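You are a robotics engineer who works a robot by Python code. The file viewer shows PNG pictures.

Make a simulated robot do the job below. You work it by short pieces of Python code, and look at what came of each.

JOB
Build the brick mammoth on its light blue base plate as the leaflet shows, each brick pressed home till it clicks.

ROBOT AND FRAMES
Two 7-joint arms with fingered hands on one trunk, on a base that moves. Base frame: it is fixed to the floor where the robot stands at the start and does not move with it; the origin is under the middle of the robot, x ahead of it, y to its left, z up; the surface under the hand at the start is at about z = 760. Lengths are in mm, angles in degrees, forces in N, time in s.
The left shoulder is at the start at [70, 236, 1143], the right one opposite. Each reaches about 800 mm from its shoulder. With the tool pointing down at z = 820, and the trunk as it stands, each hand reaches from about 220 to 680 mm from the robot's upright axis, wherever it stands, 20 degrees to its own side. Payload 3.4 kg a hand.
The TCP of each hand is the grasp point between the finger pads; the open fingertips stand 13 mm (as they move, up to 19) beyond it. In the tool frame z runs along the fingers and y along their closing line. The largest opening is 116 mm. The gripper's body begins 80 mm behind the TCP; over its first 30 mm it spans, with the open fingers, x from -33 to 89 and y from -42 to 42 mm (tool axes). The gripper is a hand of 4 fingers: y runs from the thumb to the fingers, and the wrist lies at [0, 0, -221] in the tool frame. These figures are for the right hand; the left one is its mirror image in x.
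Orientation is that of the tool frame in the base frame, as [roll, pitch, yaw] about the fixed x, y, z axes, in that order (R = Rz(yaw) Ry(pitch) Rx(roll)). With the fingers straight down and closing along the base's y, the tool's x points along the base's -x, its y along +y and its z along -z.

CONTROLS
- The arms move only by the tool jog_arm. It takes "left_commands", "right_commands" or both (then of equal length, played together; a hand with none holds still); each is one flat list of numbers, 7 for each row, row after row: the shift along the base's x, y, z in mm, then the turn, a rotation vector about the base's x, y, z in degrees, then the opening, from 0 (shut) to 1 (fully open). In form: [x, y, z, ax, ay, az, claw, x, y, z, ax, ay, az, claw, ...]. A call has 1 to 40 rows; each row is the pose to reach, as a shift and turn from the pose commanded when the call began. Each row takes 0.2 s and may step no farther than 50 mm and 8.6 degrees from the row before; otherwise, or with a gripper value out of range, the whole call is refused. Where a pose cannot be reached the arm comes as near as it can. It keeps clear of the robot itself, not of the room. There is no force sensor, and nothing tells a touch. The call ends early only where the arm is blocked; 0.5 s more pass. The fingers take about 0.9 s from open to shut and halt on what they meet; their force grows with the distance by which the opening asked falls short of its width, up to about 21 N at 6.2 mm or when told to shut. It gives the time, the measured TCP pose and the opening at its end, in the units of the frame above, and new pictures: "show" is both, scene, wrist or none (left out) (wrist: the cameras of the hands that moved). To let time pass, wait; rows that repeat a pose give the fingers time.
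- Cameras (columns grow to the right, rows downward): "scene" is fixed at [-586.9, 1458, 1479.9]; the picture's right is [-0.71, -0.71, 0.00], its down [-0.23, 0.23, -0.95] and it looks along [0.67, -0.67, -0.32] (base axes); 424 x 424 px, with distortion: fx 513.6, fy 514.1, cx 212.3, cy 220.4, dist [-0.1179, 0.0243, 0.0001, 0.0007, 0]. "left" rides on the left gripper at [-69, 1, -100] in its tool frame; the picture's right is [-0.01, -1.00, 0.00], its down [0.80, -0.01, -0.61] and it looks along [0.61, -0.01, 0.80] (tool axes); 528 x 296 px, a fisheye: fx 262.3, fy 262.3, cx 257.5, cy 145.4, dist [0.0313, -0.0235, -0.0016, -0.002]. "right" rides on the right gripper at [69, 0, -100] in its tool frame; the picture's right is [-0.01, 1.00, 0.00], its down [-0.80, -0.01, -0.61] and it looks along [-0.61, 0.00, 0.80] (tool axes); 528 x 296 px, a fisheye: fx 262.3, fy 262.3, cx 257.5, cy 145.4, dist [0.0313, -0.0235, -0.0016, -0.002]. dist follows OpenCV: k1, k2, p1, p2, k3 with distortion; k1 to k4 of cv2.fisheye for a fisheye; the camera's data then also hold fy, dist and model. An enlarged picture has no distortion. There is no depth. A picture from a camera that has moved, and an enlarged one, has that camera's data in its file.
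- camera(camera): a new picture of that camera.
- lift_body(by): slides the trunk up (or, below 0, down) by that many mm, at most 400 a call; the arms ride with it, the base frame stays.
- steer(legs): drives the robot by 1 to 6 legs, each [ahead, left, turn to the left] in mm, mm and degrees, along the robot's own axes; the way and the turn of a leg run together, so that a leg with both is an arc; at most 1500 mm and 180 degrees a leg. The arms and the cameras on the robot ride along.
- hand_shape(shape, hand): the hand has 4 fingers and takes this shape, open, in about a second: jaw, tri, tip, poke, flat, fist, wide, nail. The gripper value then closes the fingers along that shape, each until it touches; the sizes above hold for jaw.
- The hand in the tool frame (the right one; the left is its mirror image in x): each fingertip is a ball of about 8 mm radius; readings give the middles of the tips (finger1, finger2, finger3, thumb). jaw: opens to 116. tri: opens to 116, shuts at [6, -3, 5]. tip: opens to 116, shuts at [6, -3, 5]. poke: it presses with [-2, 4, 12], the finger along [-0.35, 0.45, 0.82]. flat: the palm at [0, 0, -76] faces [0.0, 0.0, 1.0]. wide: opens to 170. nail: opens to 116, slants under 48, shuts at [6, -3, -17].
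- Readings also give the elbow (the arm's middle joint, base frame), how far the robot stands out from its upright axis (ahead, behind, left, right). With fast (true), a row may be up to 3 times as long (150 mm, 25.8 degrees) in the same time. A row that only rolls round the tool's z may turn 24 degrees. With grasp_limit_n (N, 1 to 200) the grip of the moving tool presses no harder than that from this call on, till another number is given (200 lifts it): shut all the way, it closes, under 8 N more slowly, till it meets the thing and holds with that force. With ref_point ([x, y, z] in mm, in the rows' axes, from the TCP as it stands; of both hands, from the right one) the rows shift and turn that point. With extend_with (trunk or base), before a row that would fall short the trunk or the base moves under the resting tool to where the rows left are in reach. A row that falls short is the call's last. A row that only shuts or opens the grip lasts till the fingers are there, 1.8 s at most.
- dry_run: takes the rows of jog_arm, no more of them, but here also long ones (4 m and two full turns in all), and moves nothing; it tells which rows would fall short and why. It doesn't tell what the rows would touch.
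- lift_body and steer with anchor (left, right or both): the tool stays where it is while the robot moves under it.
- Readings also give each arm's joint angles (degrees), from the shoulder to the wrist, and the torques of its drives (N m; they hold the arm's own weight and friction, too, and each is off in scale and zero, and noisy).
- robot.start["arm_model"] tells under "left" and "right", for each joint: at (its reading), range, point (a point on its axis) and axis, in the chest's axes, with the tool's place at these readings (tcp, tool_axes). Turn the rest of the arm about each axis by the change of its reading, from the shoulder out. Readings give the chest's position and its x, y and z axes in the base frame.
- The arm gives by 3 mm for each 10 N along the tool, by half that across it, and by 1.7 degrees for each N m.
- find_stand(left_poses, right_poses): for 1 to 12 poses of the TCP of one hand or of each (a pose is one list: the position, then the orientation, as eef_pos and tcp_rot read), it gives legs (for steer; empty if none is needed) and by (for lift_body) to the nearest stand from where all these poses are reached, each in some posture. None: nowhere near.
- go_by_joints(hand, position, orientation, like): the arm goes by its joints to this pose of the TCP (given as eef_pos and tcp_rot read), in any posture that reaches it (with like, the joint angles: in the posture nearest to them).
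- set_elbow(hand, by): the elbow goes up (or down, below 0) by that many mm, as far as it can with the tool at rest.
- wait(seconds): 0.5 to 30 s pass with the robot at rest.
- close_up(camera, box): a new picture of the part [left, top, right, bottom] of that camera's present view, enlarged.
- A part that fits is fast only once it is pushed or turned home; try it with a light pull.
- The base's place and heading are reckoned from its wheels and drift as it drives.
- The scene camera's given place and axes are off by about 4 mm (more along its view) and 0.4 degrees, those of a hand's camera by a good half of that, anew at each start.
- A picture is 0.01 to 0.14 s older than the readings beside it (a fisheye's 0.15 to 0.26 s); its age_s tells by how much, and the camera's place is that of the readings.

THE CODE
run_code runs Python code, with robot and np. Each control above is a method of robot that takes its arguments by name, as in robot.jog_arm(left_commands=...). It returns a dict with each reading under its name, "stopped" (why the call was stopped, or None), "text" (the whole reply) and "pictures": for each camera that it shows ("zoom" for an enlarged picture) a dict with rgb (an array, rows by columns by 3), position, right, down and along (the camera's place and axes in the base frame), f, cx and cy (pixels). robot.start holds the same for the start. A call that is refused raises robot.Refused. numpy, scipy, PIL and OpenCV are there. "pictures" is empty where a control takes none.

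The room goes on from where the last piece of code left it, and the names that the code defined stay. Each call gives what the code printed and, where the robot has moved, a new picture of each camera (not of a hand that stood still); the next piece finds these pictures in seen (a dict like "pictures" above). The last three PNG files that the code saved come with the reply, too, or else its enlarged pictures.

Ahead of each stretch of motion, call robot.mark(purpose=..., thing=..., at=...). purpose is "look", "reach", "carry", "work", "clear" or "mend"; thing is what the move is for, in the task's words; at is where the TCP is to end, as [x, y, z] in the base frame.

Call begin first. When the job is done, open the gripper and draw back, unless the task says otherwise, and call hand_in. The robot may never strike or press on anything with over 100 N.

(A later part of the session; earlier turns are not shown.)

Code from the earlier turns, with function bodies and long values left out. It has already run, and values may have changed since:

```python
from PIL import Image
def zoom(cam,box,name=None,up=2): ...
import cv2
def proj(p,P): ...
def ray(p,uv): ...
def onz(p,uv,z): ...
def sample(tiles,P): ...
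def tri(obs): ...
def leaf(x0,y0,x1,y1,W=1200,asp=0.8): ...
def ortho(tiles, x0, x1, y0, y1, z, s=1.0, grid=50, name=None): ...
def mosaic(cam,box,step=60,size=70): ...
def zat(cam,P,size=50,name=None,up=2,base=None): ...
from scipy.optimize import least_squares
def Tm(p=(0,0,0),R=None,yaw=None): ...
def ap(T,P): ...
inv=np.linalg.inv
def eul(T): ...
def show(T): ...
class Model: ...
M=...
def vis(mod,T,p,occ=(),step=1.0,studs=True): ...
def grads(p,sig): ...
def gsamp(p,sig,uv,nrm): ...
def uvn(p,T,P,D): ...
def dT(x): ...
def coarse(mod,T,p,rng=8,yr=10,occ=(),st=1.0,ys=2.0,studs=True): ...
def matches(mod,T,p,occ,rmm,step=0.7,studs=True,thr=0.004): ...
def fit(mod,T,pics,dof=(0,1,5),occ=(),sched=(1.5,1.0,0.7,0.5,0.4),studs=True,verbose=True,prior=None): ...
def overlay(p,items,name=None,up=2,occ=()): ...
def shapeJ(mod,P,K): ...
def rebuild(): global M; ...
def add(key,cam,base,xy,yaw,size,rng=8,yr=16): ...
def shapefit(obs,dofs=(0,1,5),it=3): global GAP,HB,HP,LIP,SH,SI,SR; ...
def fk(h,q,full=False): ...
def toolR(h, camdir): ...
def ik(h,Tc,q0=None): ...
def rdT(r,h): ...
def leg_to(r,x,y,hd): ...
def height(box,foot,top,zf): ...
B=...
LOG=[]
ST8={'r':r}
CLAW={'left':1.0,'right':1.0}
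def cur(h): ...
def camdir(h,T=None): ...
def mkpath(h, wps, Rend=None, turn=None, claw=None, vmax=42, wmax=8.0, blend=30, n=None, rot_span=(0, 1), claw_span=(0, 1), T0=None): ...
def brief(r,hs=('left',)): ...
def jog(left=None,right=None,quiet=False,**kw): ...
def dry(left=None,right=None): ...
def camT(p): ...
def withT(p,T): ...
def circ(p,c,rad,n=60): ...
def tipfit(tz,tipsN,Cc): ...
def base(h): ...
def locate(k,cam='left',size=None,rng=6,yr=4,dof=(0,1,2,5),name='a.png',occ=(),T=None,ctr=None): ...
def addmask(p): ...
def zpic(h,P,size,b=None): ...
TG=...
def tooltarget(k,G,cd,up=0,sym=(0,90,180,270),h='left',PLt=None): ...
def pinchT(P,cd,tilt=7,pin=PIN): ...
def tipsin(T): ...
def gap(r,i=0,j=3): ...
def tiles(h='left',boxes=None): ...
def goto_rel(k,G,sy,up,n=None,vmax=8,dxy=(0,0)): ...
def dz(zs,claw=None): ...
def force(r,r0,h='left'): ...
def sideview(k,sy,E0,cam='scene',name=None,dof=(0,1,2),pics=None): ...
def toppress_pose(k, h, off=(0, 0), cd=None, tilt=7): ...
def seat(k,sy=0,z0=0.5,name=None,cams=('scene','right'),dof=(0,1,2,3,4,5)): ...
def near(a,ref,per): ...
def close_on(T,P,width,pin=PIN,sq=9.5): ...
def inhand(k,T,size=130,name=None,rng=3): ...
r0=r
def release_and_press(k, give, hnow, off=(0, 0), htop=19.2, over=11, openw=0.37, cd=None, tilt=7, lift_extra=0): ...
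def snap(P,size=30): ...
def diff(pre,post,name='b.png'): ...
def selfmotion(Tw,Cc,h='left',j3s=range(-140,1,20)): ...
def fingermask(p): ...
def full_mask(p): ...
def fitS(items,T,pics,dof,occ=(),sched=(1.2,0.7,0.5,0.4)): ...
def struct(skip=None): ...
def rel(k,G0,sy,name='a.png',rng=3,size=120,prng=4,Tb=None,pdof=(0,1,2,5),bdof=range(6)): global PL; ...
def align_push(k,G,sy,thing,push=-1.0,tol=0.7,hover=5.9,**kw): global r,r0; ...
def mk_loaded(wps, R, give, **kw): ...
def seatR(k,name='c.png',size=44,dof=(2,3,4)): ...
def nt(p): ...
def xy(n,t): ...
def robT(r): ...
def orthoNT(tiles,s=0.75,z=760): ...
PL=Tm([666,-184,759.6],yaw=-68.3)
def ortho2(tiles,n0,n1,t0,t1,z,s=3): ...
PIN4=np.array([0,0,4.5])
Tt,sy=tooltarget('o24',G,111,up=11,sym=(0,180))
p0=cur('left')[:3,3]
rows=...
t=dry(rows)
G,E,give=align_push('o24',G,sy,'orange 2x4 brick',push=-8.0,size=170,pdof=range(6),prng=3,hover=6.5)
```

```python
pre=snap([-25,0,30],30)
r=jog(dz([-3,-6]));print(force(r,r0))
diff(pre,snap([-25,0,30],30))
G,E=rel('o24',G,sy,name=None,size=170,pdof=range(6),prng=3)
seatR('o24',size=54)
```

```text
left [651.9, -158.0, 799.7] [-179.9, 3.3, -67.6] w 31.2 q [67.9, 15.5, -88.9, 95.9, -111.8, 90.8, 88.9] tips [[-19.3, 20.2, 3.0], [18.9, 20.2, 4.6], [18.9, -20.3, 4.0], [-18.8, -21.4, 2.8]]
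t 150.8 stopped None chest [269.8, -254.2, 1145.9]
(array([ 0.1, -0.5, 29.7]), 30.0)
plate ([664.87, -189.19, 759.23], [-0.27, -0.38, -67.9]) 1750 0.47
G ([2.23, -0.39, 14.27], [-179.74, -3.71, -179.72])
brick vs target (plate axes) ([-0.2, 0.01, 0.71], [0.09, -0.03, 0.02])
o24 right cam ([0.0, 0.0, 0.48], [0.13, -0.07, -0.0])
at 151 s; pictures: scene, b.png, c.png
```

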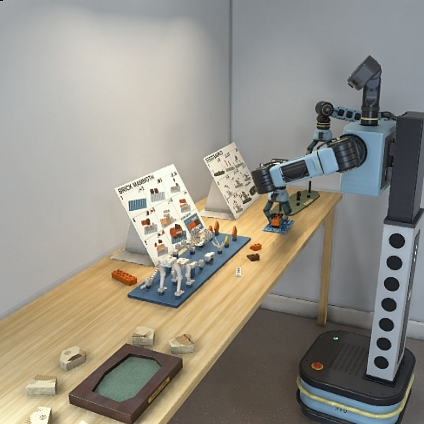

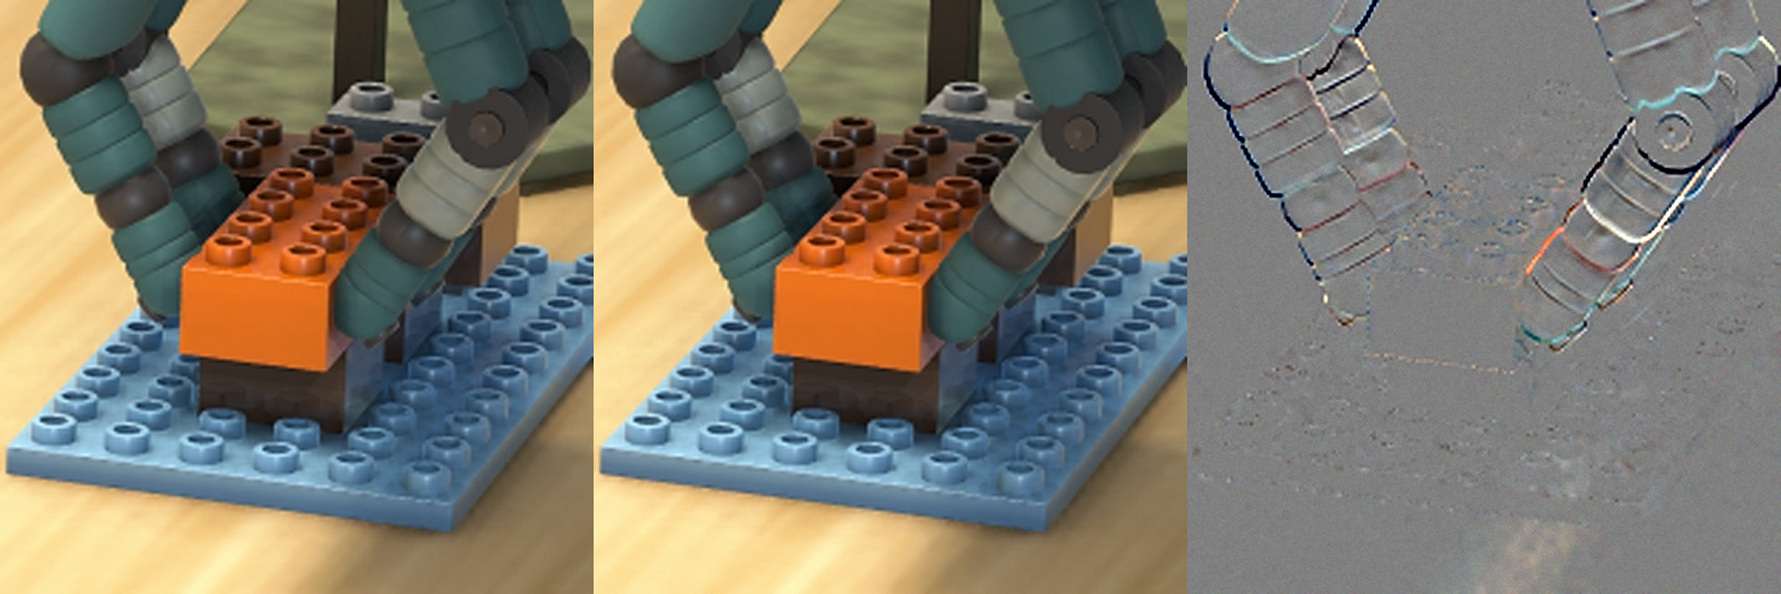

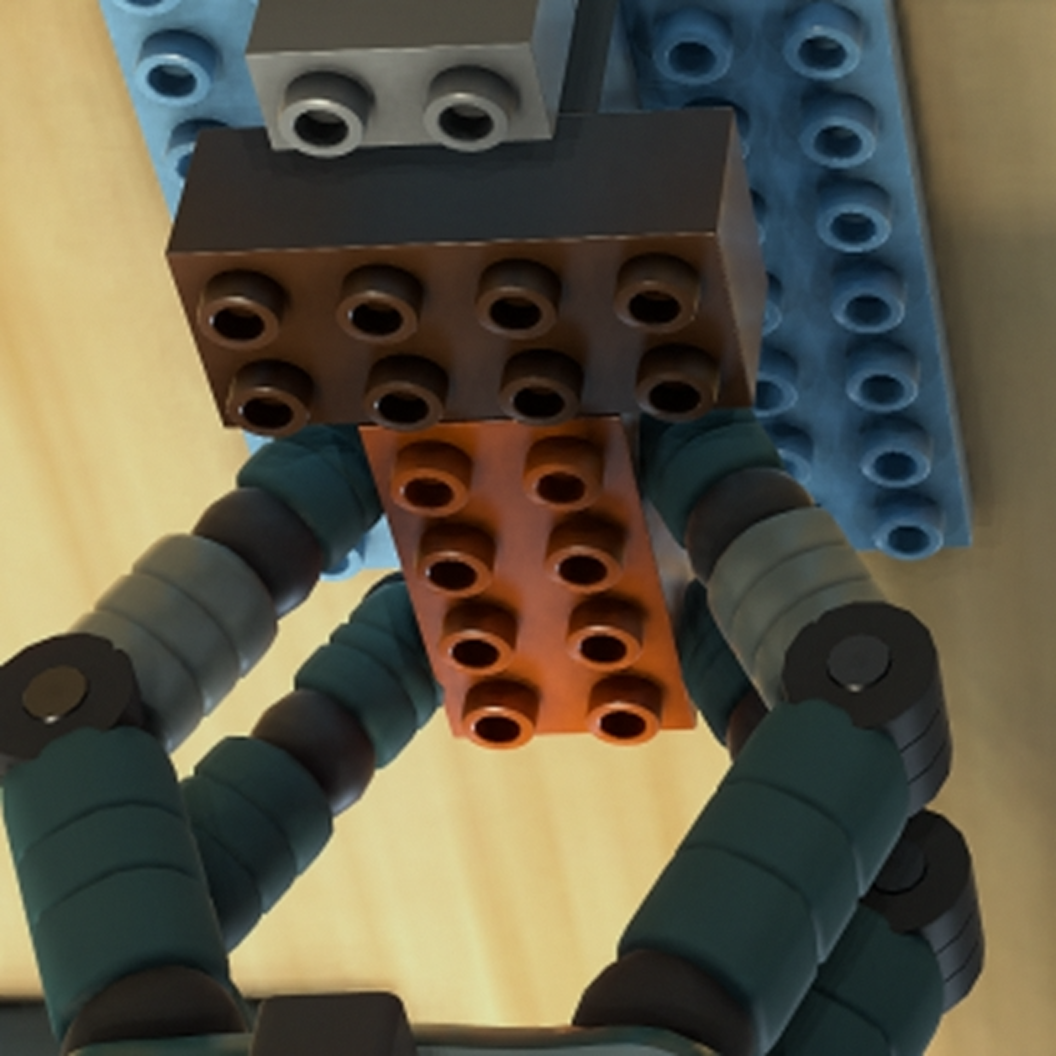

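```python
PLACED=['brA','brB','gs','g12','b24','o24']
Tw=B['w1'][1];print(show(Tw))
Tt=pinchT(ap(Tw,[0,0,52]),eul(Tw)[2]+180,0,PIN4);p0=cur('left')[:3,3];c0=CLAW['left']
rel_rows=np.array([[0,0,7,0,0,0,c0],[0,0,12.5,0,0,0,0.3],[0,0,14.5,0,0,0,.4]])
CLAW['left']=0.4
rows=mkpath('left',[p0+[0,0,55],[590,-20,865],[Tt[0,3]+25,Tt[1,3]-60,850],Tt[:3,3]],Tt[:3,:3],claw=0.4,blend=40,rot_span=(0.15,1),vmax=46)
CLAW['left']=c0;rows[:,2]+=14.5;rows=np.vstack([rel_rows,rows]);print(len(rows));t=dry(rows)
if t.startswith('every row'):
    robot.mark(purpose='reach',thing='white 1x4 plate',at=list(Tt[:3,3]-[0,0,45]))
    r=jog(rows)
    r=robot.hand_shape(shape='nail',hand='left');ST8['r']=r;brief(r);CLAW['left']=1.0
```

```text
([473.79, 280.55, 760.0], [0.0, 0.0, -49.08])
18
every row is in reach
left fingertips at the last pose, as now bent (base frame): [[447.0, 283.0, 815.0], [471.0, 254.0, 814.0], [502.0, 281.0, 814.0], [478.0, 310.0, 815.0]]
left [474.1, 280.1, 816.3] [179.7, 0.6, -49.5] w 45.8 q [59.5, 100.4, -81.9, 114.2, -94.6, 68.5, 41.5] tips [[-18.2, 30.8, 5.2], [18.6, 32.0, 5.1], [19.0, -30.6, 4.7], [-19.0, -31.1, 5.2]]
t 155.6 stopped None chest [269.9, -253.4, 1140.4]
left [474.3, 279.8, 816.8] [179.7, 0.6, -49.5] w 115.0 q [59.6, 100.4, -81.8, 114.3, -94.6, 68.6, 41.6] tips [[-19.1, 64.6, 5.3], [19.3, 65.2, 4.9], [19.3, -65.3, 5.0], [-19.1, -64.9, 5.2]]
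t 156.5 stopped None chest [269.9, -253.4, 1140.4]
at 156 s; pictures: scene, left
```

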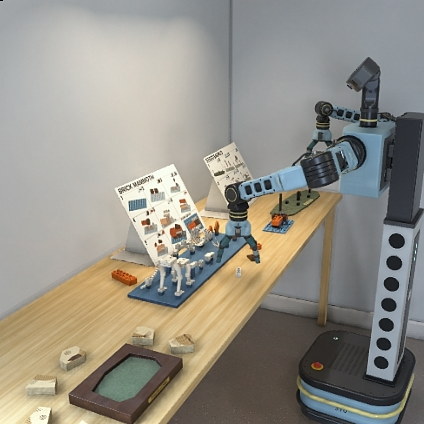

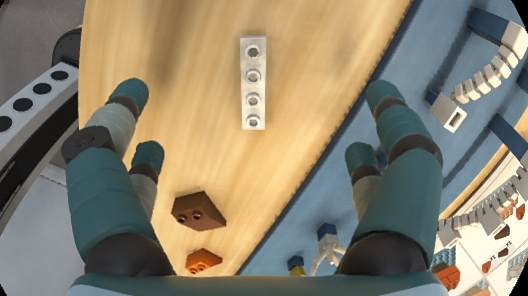

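```python
import inspect
ps={c:robot.camera(camera=c)['pictures'][c] for c in('scene','left','right')}
Image.fromarray(np.vstack([cv2.resize(ps['left']['rgb'],None,fx=2,fy=2,interpolation=cv2.INTER_CUBIC),cv2.resize(ps['right']['rgb'],None,fx=2,fy=2,interpolation=cv2.INTER_CUBIC)])).save('a.png')
Image.fromarray(cv2.resize(ps['scene']['rgb'],None,fx=2.5,fy=2.5,interpolation=cv2.INTER_CUBIC)).save('b.png')
import os;print([f for f in os.listdir('.') if f.endswith('png')])
print({k:show(v) for k,v in TG.items()})
```

```text
['a.png', 'c.png', 'b.png']
{'brA': ([-32.0, 0.0, 6.4], [0.0, 0.0, 0.0]), 'brB': ([16.0, 0.0, 6.4], [0.0, 0.0, 0.0]), 'gs': ([64.0, 0.0, 6.4], [0.0, 0.0, 0.0]), 'g12': ([56.0, 0.0, 25.6], [0.0, 0.0, 0.0]), 'b24': ([16.0, 0.0, 25.6], [0.0, 0.0, 90.0]), 'o24': ([-32.0, 0.0, 25.6], [0.0, 0.0, 0.0]), 'w1': ([32.0, 24.0, 44.8], [0.0, 0.0, 0.0]), 'w2': ([32.0, -24.0, 44.8], [0.0, 0.0, 0.0]), 'o26': ([16.0, 0.0, 44.8], [0.0, 0.0, 0.0]), 'os': ([-48.0, 0.0, 44.8], [0.0, 0.0, 180.0]), 'bs': ([40.0, 0.0, 64.0], [0.0, 0.0, 0.0])}
at 156 s; pictures: a.png, b.png
```

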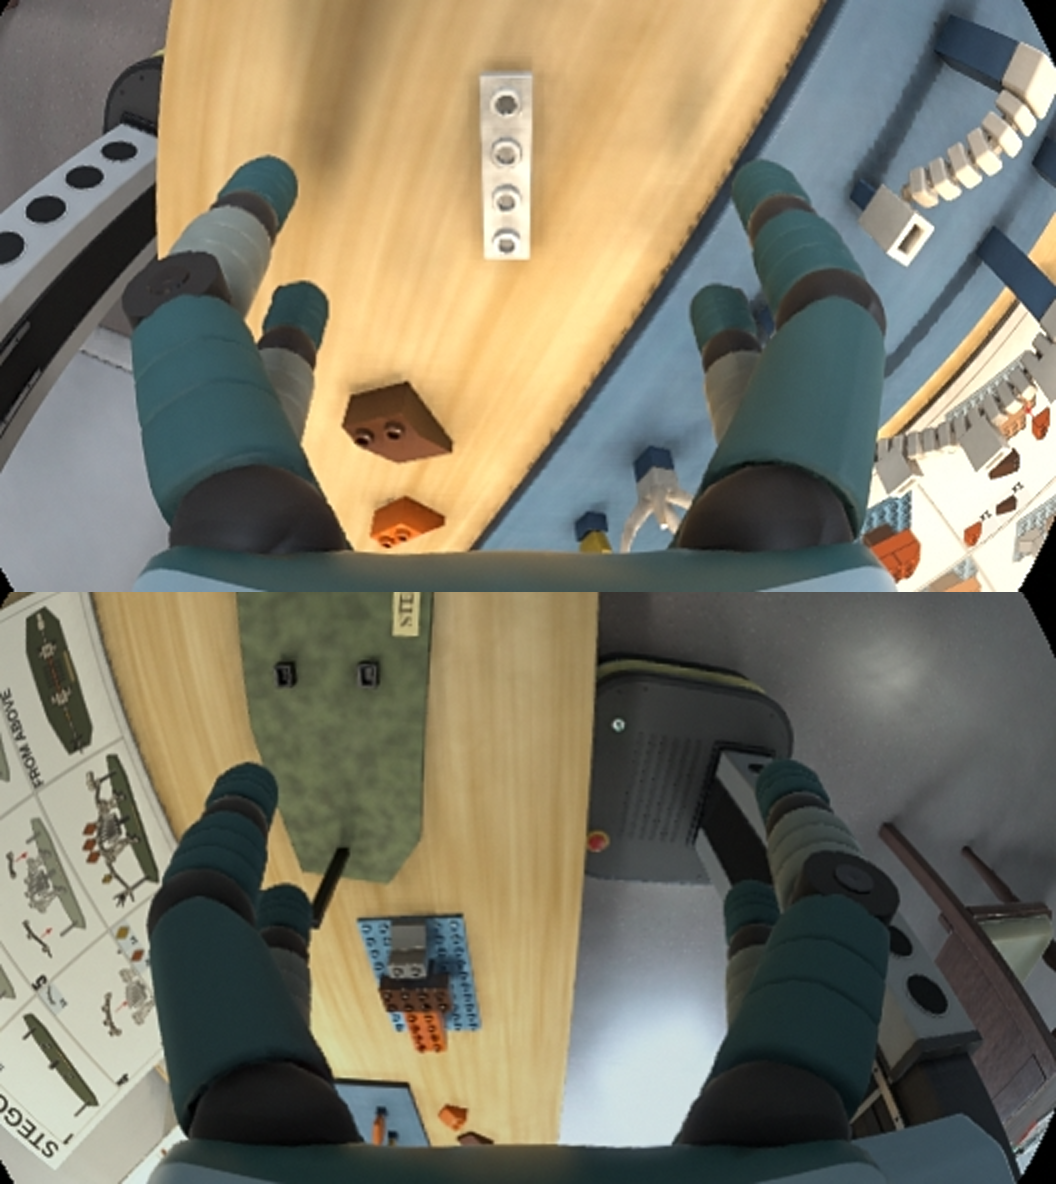

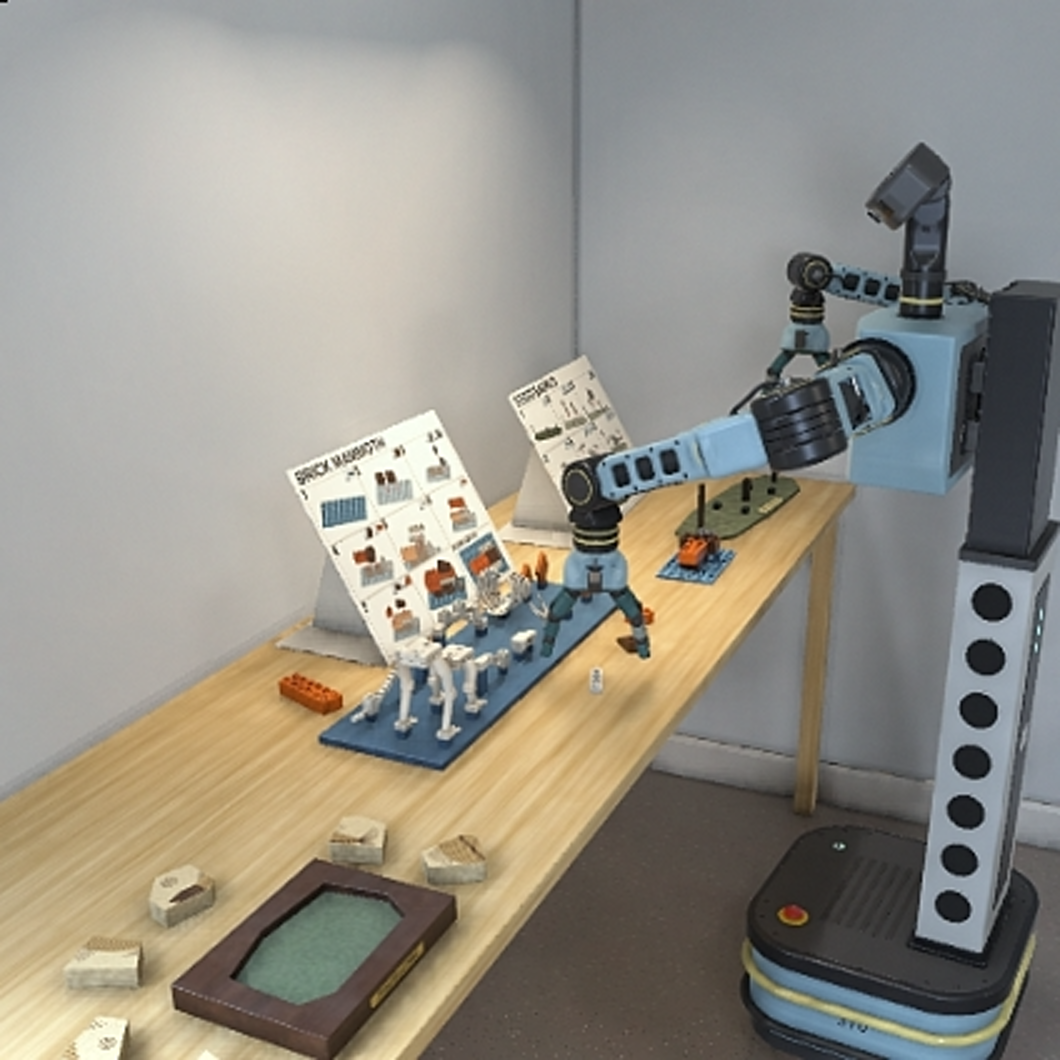

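```python
T=locate('w1',rng=5,yr=4,name='a.png');B['w1'][1]=T
print(show(T),'in tool',show(inv(cur('left'))@T))
seatR('o24',name='c.png')
p=zoom('scene',[110,160,215,275],'b.png',up=3);print(p['rgb'].shape)
m=M['p14'];print(m.__dict__.keys(),m.a,m.b,m.h)
```

```text
fit ([471.94, 279.48, 759.17], [0.0, 0.0, -49.12]) n 505 med px 0.33
([471.94, 279.48, 759.17], [0.0, 0.0, -49.12]) in tool ([-0.68, 1.7, 57.65], [-179.7, 0.6, -0.37])
o24 right cam ([-0.0, 0.0, 0.59], [0.13, 0.05, 0.0])
(424, 424, 3)
dict_keys(['nx', 'ny', 'h', 'slope', 'a', 'b', 'planes', 'edges', 'studs']) 31.664385759300114 7.664385759300114 6.5736799929020115
at 156 s; pictures: a.png, c.png, b.png
```

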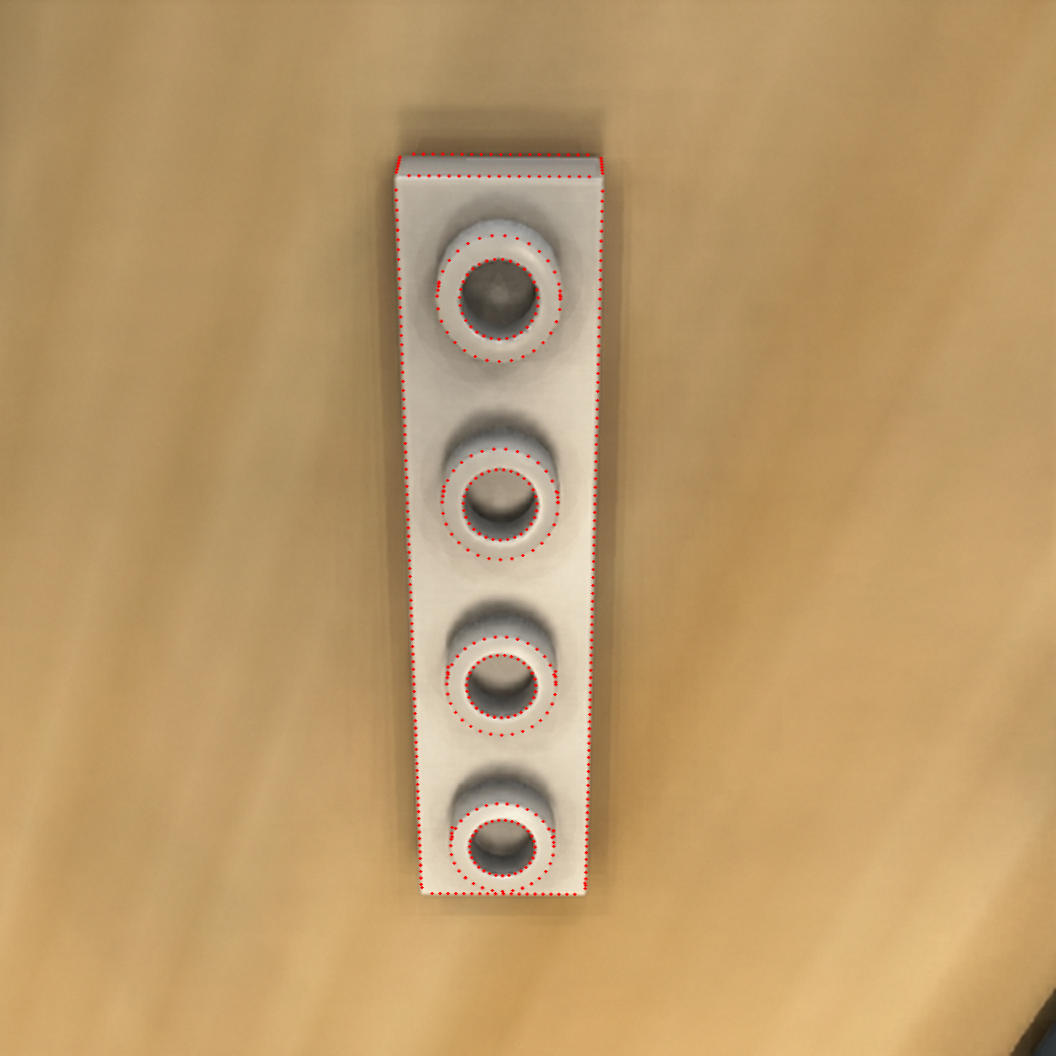

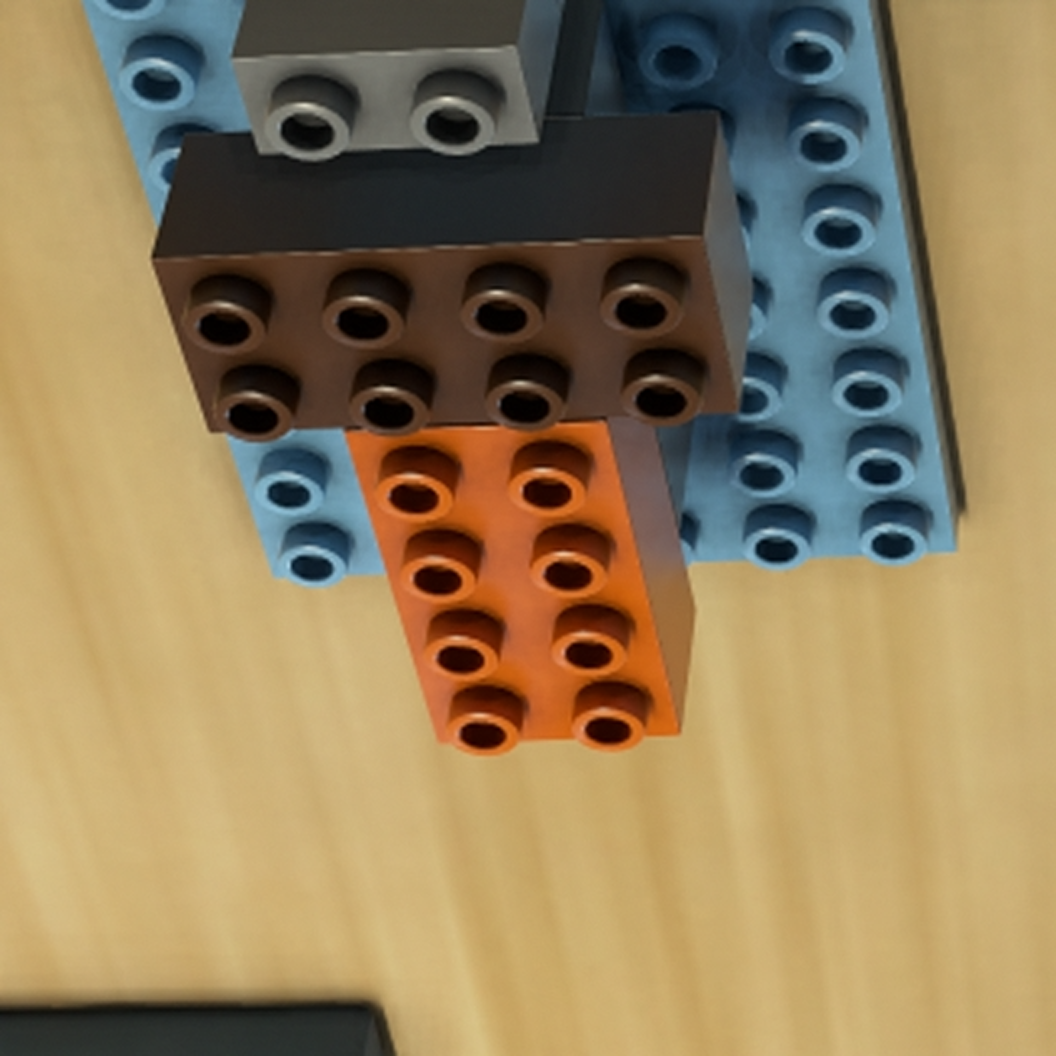

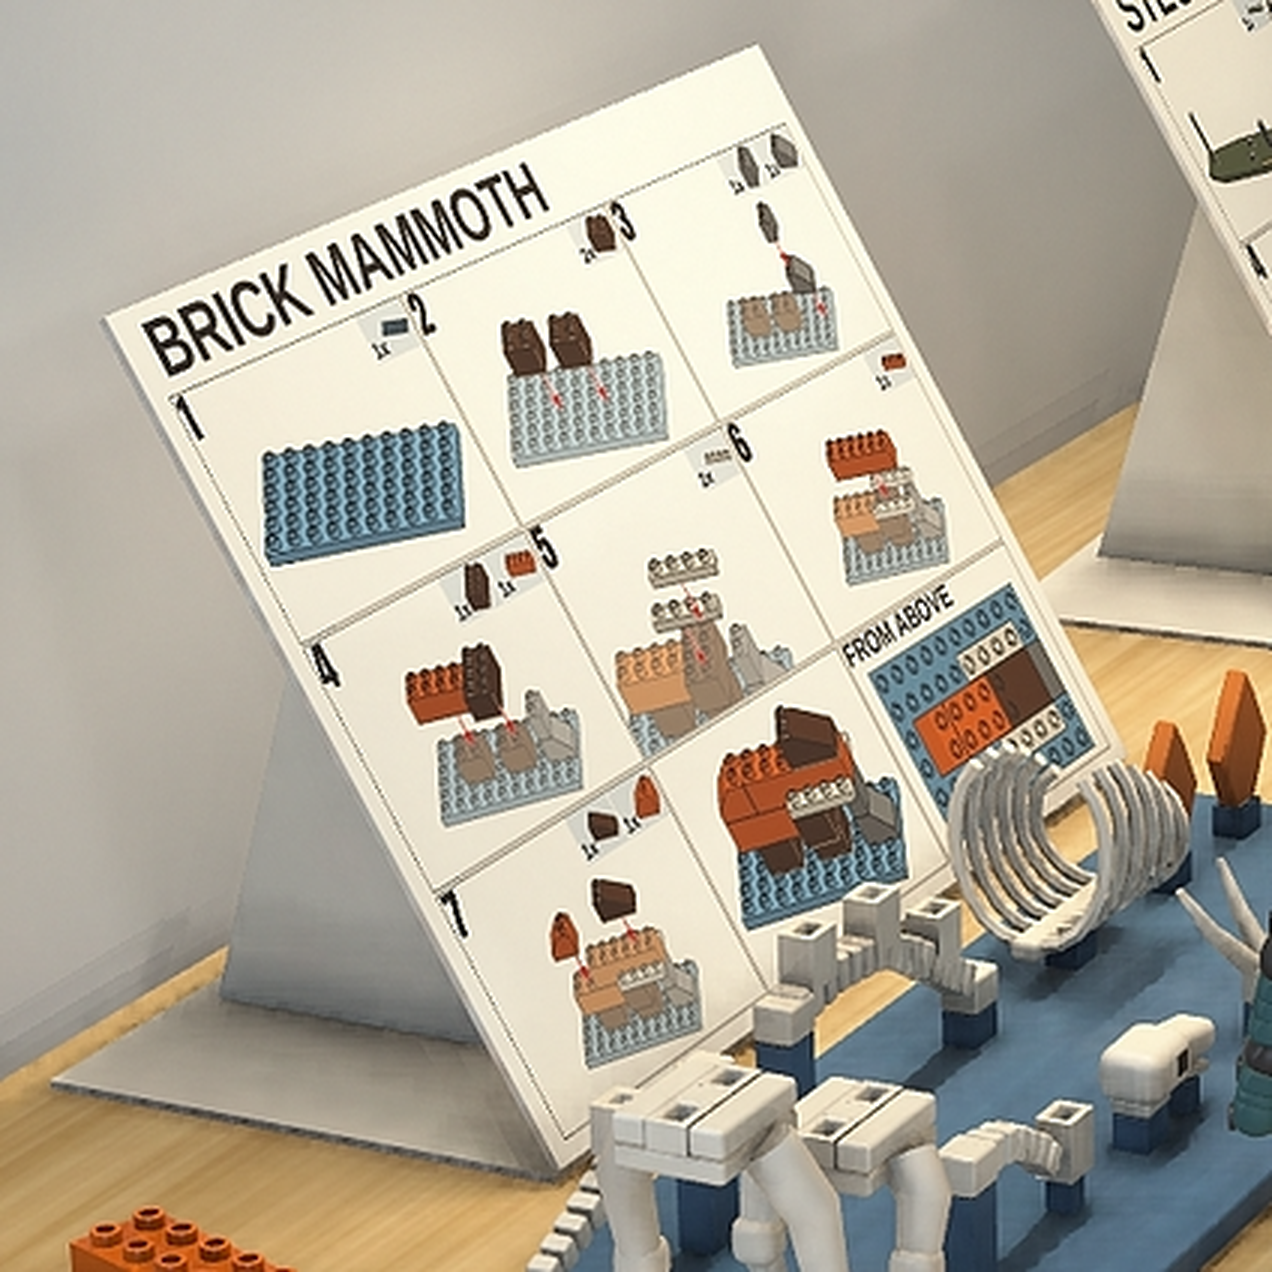

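```python
Tw=B['w1'][1];cd=eul(Tw)[2]+180
P=ap(Tw,[-4,0,34]);robot.mark(purpose='reach',thing='white 1x4 plate',at=list(P))
rows=mkpath('left',[P],toolR('left',cd),claw=26/116,n=5)
r=jog(rows);print(r['left_fingertips'],r['left_width'])
T=locate('w1',rng=3,yr=2,name='a.png',size=220);tipsin(T)
Sx=robot.camera(camera='scene')['pictures']['scene']
p=zoom('scene',[212,232,268,288],'b.png',up=3)
```

```text
left [469.4, 282.8, 793.6] [179.6, 0.2, -49.0] w 29.4 q [57.4, 99.7, -84.1, 112.6, -95.4, 64.0, 41.3] tips [[-18.9, 24.3, -16.9], [18.8, 23.1, -16.5], [20.1, -22.9, -16.4], [-18.7, -22.3, -17.6]]
t 158.0 stopped None chest [269.9, -253.4, 1140.4]
[[-18.9, 24.3, -16.9], [18.8, 23.1, -16.5], [20.1, -22.9, -16.4], [-18.7, -22.3, -17.6]] 29.4
fit ([472.82, 280.07, 759.07], [0.0, 0.0, -49.12]) n 499 med px 0.28
tips in brick frame [[-23.1, -25.0, 51.7], [14.6, -23.7, 51.1], [15.8, 22.3, 50.7], [-23.0, 21.6, 52.0]] pinch [-23.3  -0.9  30.1]
at 158 s; pictures: scene, left, a.png, b.png
```

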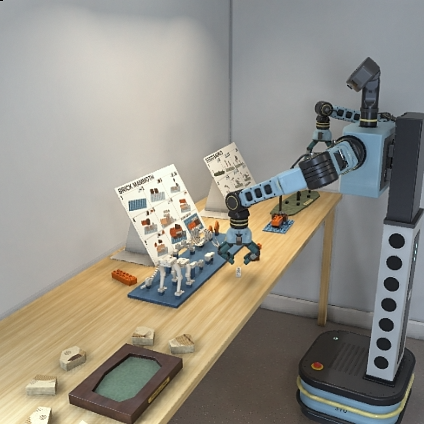

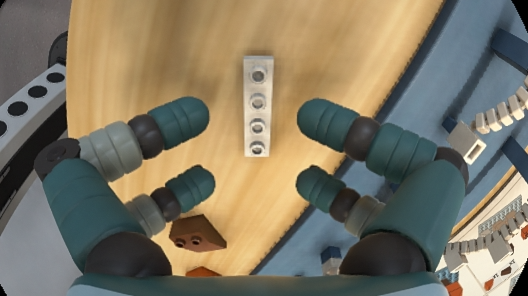

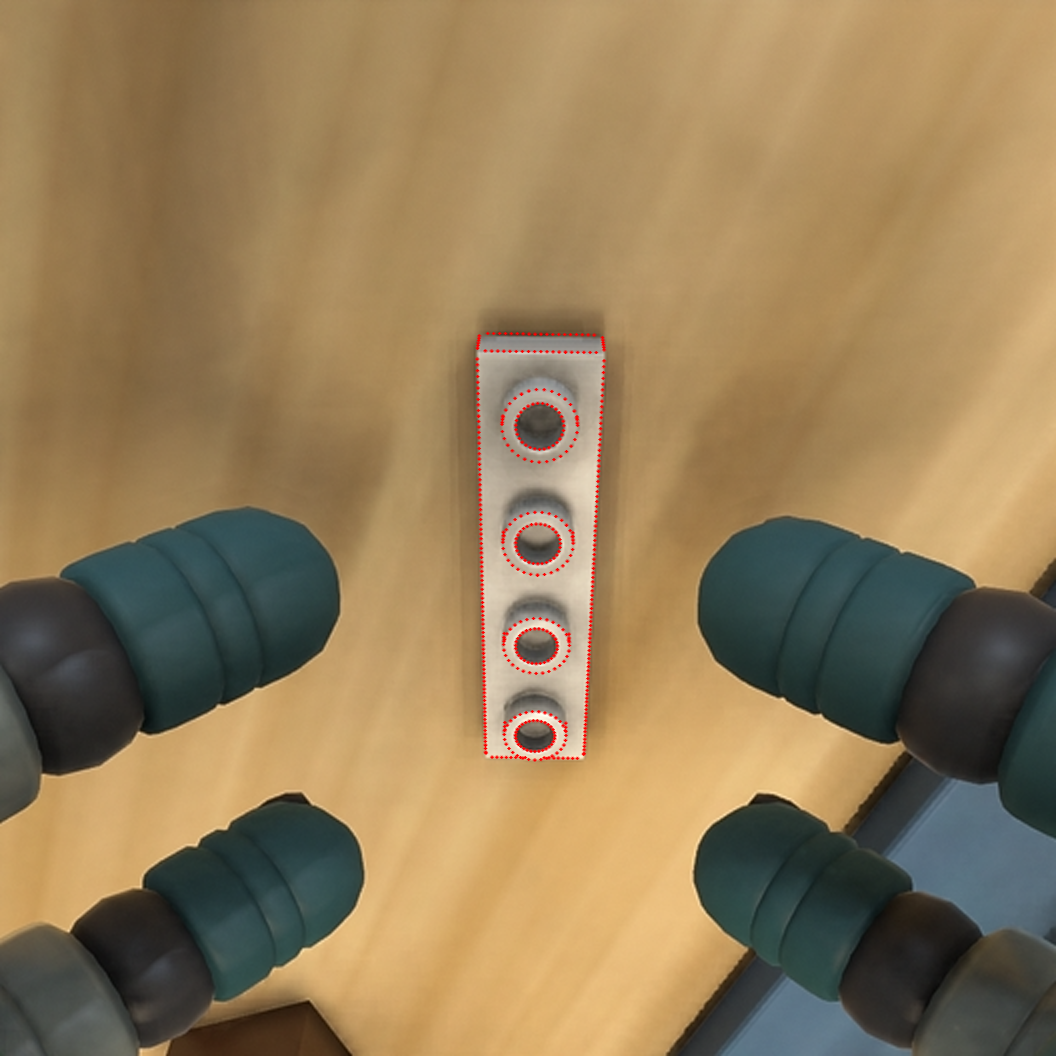

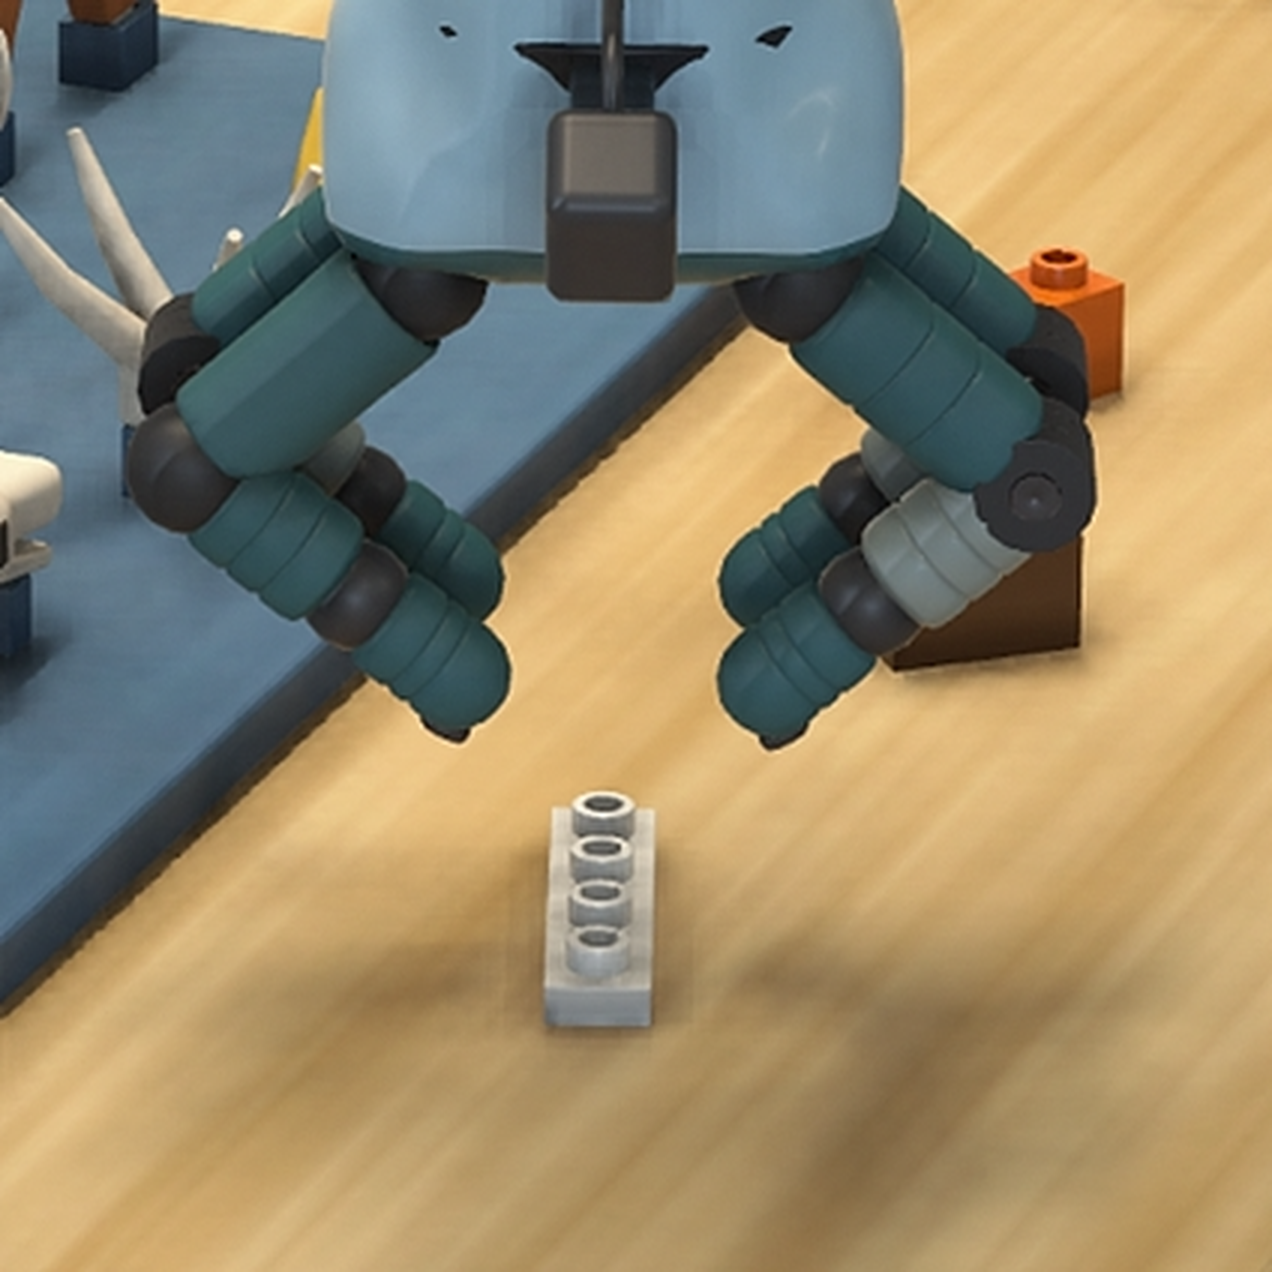

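```python
print(M['p14'].studs if not hasattr(M['p14'].studs,'shape') else M['p14'].studs.shape)
B['w1'][1]=T
PINN=np.array([0.3,0,-17.])
def tipmid(r,h='left'):return np.array(r[h+'_fingertips']).mean(0)
Rw=toolR('left',eul(T)[2]+180);P=ap(T,[-8,0,12.8])-Rw@PINN
robot.mark(purpose='reach',thing='white 1x4 plate',at=list(P))
r=jog(mkpath('left',[P],Rw,n=5,claw=24/116))
T=locate('w1',rng=2,yr=2,name='a.png',size=220,dof=range(6));tipsin(T)
p=zoom('scene',[222,252,256,286],'b.png',up=3)
```

```text
(4, 3)
left [465.8, 288.4, 755.9] [-179.9, -0.3, -48.9] w 24.6 q [54.1, 96.5, -87.3, 108.4, -97.2, 57.2, 40.9] tips [[-18.5, 20.2, -16.9], [18.6, 21.1, -17.0], [19.1, -20.8, -16.8], [-18.4, -19.6, -17.1]]
t 159.4 stopped None chest [270.0, -253.3, 1140.4]
fit ([472.04, 281.13, 758.1], [0.05, 0.01, -49.08]) n 482 med px 0.34
tips in brick frame [[-28.1, -20.2, 14.6], [9.0, -21.0, 14.9], [9.4, 20.9, 14.7], [-28.1, 19.6, 14.8]] pinch [-28.6  -0.   -6.8]
at 159 s; pictures: scene, left, a.png, b.png
```

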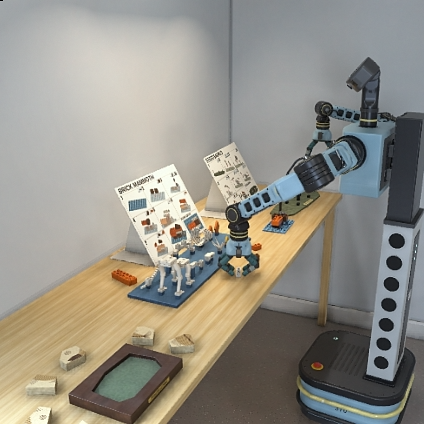

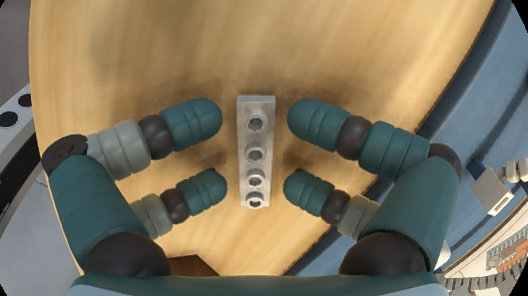

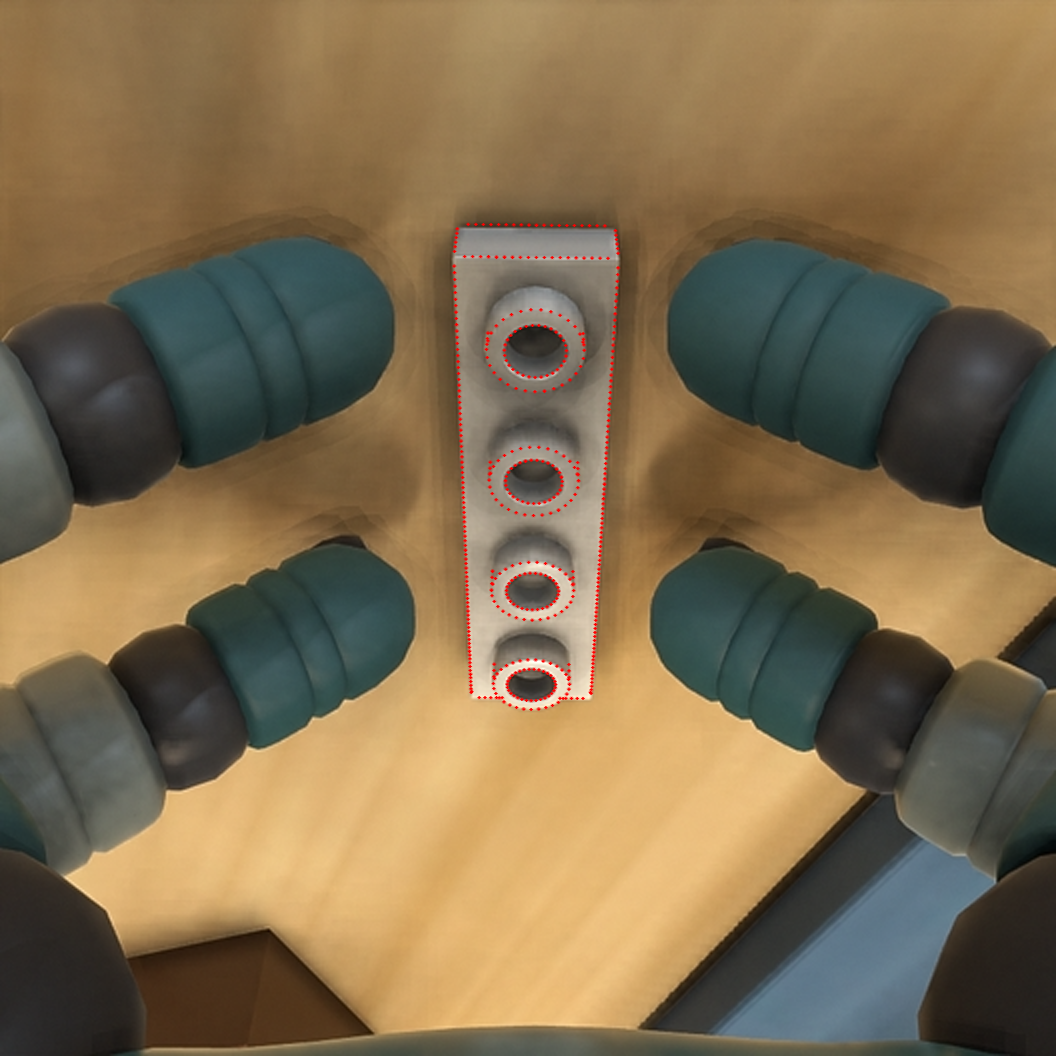

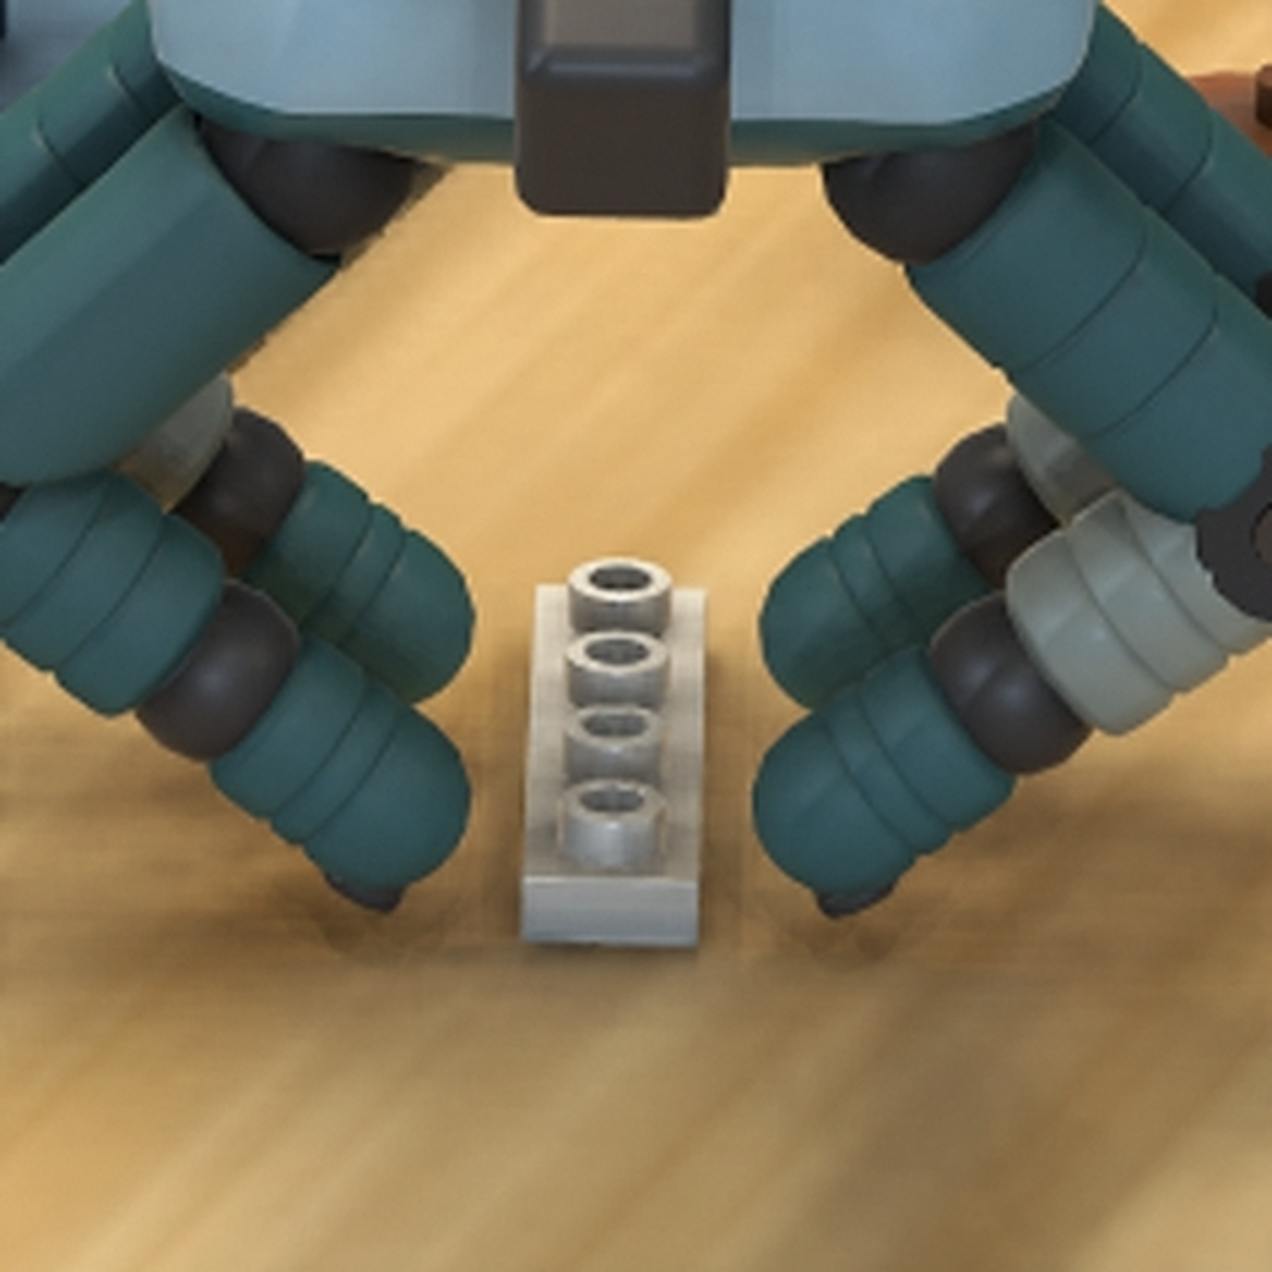

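```python
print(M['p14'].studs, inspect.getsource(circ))
def ballfit(p,c,d,thr=0.2,rad=8,w=14):
    # fit a circle to the ball's outline on the side d (picture direction); returns centre px, radius px
    uv=circ(p,c,rad,120);ctr=proj(p,c)[0];R0=np.linalg.norm(uv-ctr,axis=1).mean();R=R0
    a=np.linspace(0,2*np.pi,120,endpoint=False);n=np.c_[np.cos(a),np.sin(a)];ok=n@np.array(d)/np.linalg.norm(d)>thr;n=n[ok]
    for ww in (w,w/2,w/3):
        uv=ctr+R*n;o=np.linspace(-ww,ww,57);G_=gsamp(p,1.2,uv[:,None]+o[None,:,None]*n[:,None],n[:,None]);q=uv+o[G_.argmax(1)][:,None]*n
        s=least_squares(lambda x:np.r_[np.linalg.norm(q-x[:2],axis=1)-x[2],3*(x[2]-R0)],np.r_[ctr,R],loss='soft_l1');ctr=s.x[:2];R=s.x[2]
    return ctr,R,R0,q
ps=addmask(zoom('scene',[222,252,256,286]))
ph=LOG[-1][3]
Ts=coarse(M['p14'],T,ps,12,0,st=0.75);Ts=fit(M['p14'],Ts,ps,dof=(0,1,5))
tips=ap(cur('left'),np.array(ST8['r']['left_fingertips']));tl=ap(inv(T),tips)
im=overlay(ps,[(M['p14'],Ts)],up=3);im2=overlay(ph,[(M['p14'],T)],up=2)
for i in range(4):
    cs=ap(Ts,tl[i]-[0,0,2]);side=np.sign(proj(ps,cs)[0][0]-proj(ps,ap(Ts,[0,0,10]))[0][0])
    c1,R1,R10,q1=ballfit(ps,cs,[-side,0.0 if tl[i][0]<0 else -0.1],0.4 if tl[i][0]<0 else 0.6,w=8)
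    side=np.sign(proj(ph,tips[i])[0][0]-proj(ph,ap(T,[0,0,10]))[0][0])
    c2,R2,R20,q2=ballfit(ph,tips[i],[-side*0.8,-0.6],0.35,w=8)
    s=least_squares(lambda x:np.r_[proj(ps,ap(Ts,x))[0]-c1,proj(ph,ap(T,x))[0]-c2],tl[i])
    print(i,np.round(tl[i],1),'->',np.round(s.x,1),np.round(s.fun,1),np.round([R1,R10,R2,R20],1))
    cv2.circle(im,tuple(int(v) for v in (c1+.5)*3),int(R1*3),(255,255,0),1);cv2.circle(im2,tuple(int(v) for v in (c2+.5)*2),int(R2*2),(255,255,0),1)
Image.fromarray(im).save('a.png');Image.fromarray(im2).save('b.png')
```

```text
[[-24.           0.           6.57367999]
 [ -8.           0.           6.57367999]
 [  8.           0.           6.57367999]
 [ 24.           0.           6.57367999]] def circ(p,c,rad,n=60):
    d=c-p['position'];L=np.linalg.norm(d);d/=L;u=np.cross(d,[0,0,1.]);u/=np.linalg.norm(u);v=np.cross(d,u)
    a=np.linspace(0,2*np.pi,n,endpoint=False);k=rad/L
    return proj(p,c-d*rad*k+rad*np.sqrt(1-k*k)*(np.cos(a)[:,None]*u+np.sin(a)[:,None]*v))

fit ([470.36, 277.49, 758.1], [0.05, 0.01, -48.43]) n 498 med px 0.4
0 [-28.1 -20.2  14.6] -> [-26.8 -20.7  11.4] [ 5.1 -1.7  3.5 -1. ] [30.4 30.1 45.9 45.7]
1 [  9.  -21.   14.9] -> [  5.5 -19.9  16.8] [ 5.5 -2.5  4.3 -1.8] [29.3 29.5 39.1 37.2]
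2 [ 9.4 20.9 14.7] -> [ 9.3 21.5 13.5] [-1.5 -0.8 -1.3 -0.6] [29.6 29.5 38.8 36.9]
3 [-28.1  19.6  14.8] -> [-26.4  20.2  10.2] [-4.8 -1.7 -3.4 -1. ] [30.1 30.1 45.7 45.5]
at 159 s; pictures: a.png, b.png
```

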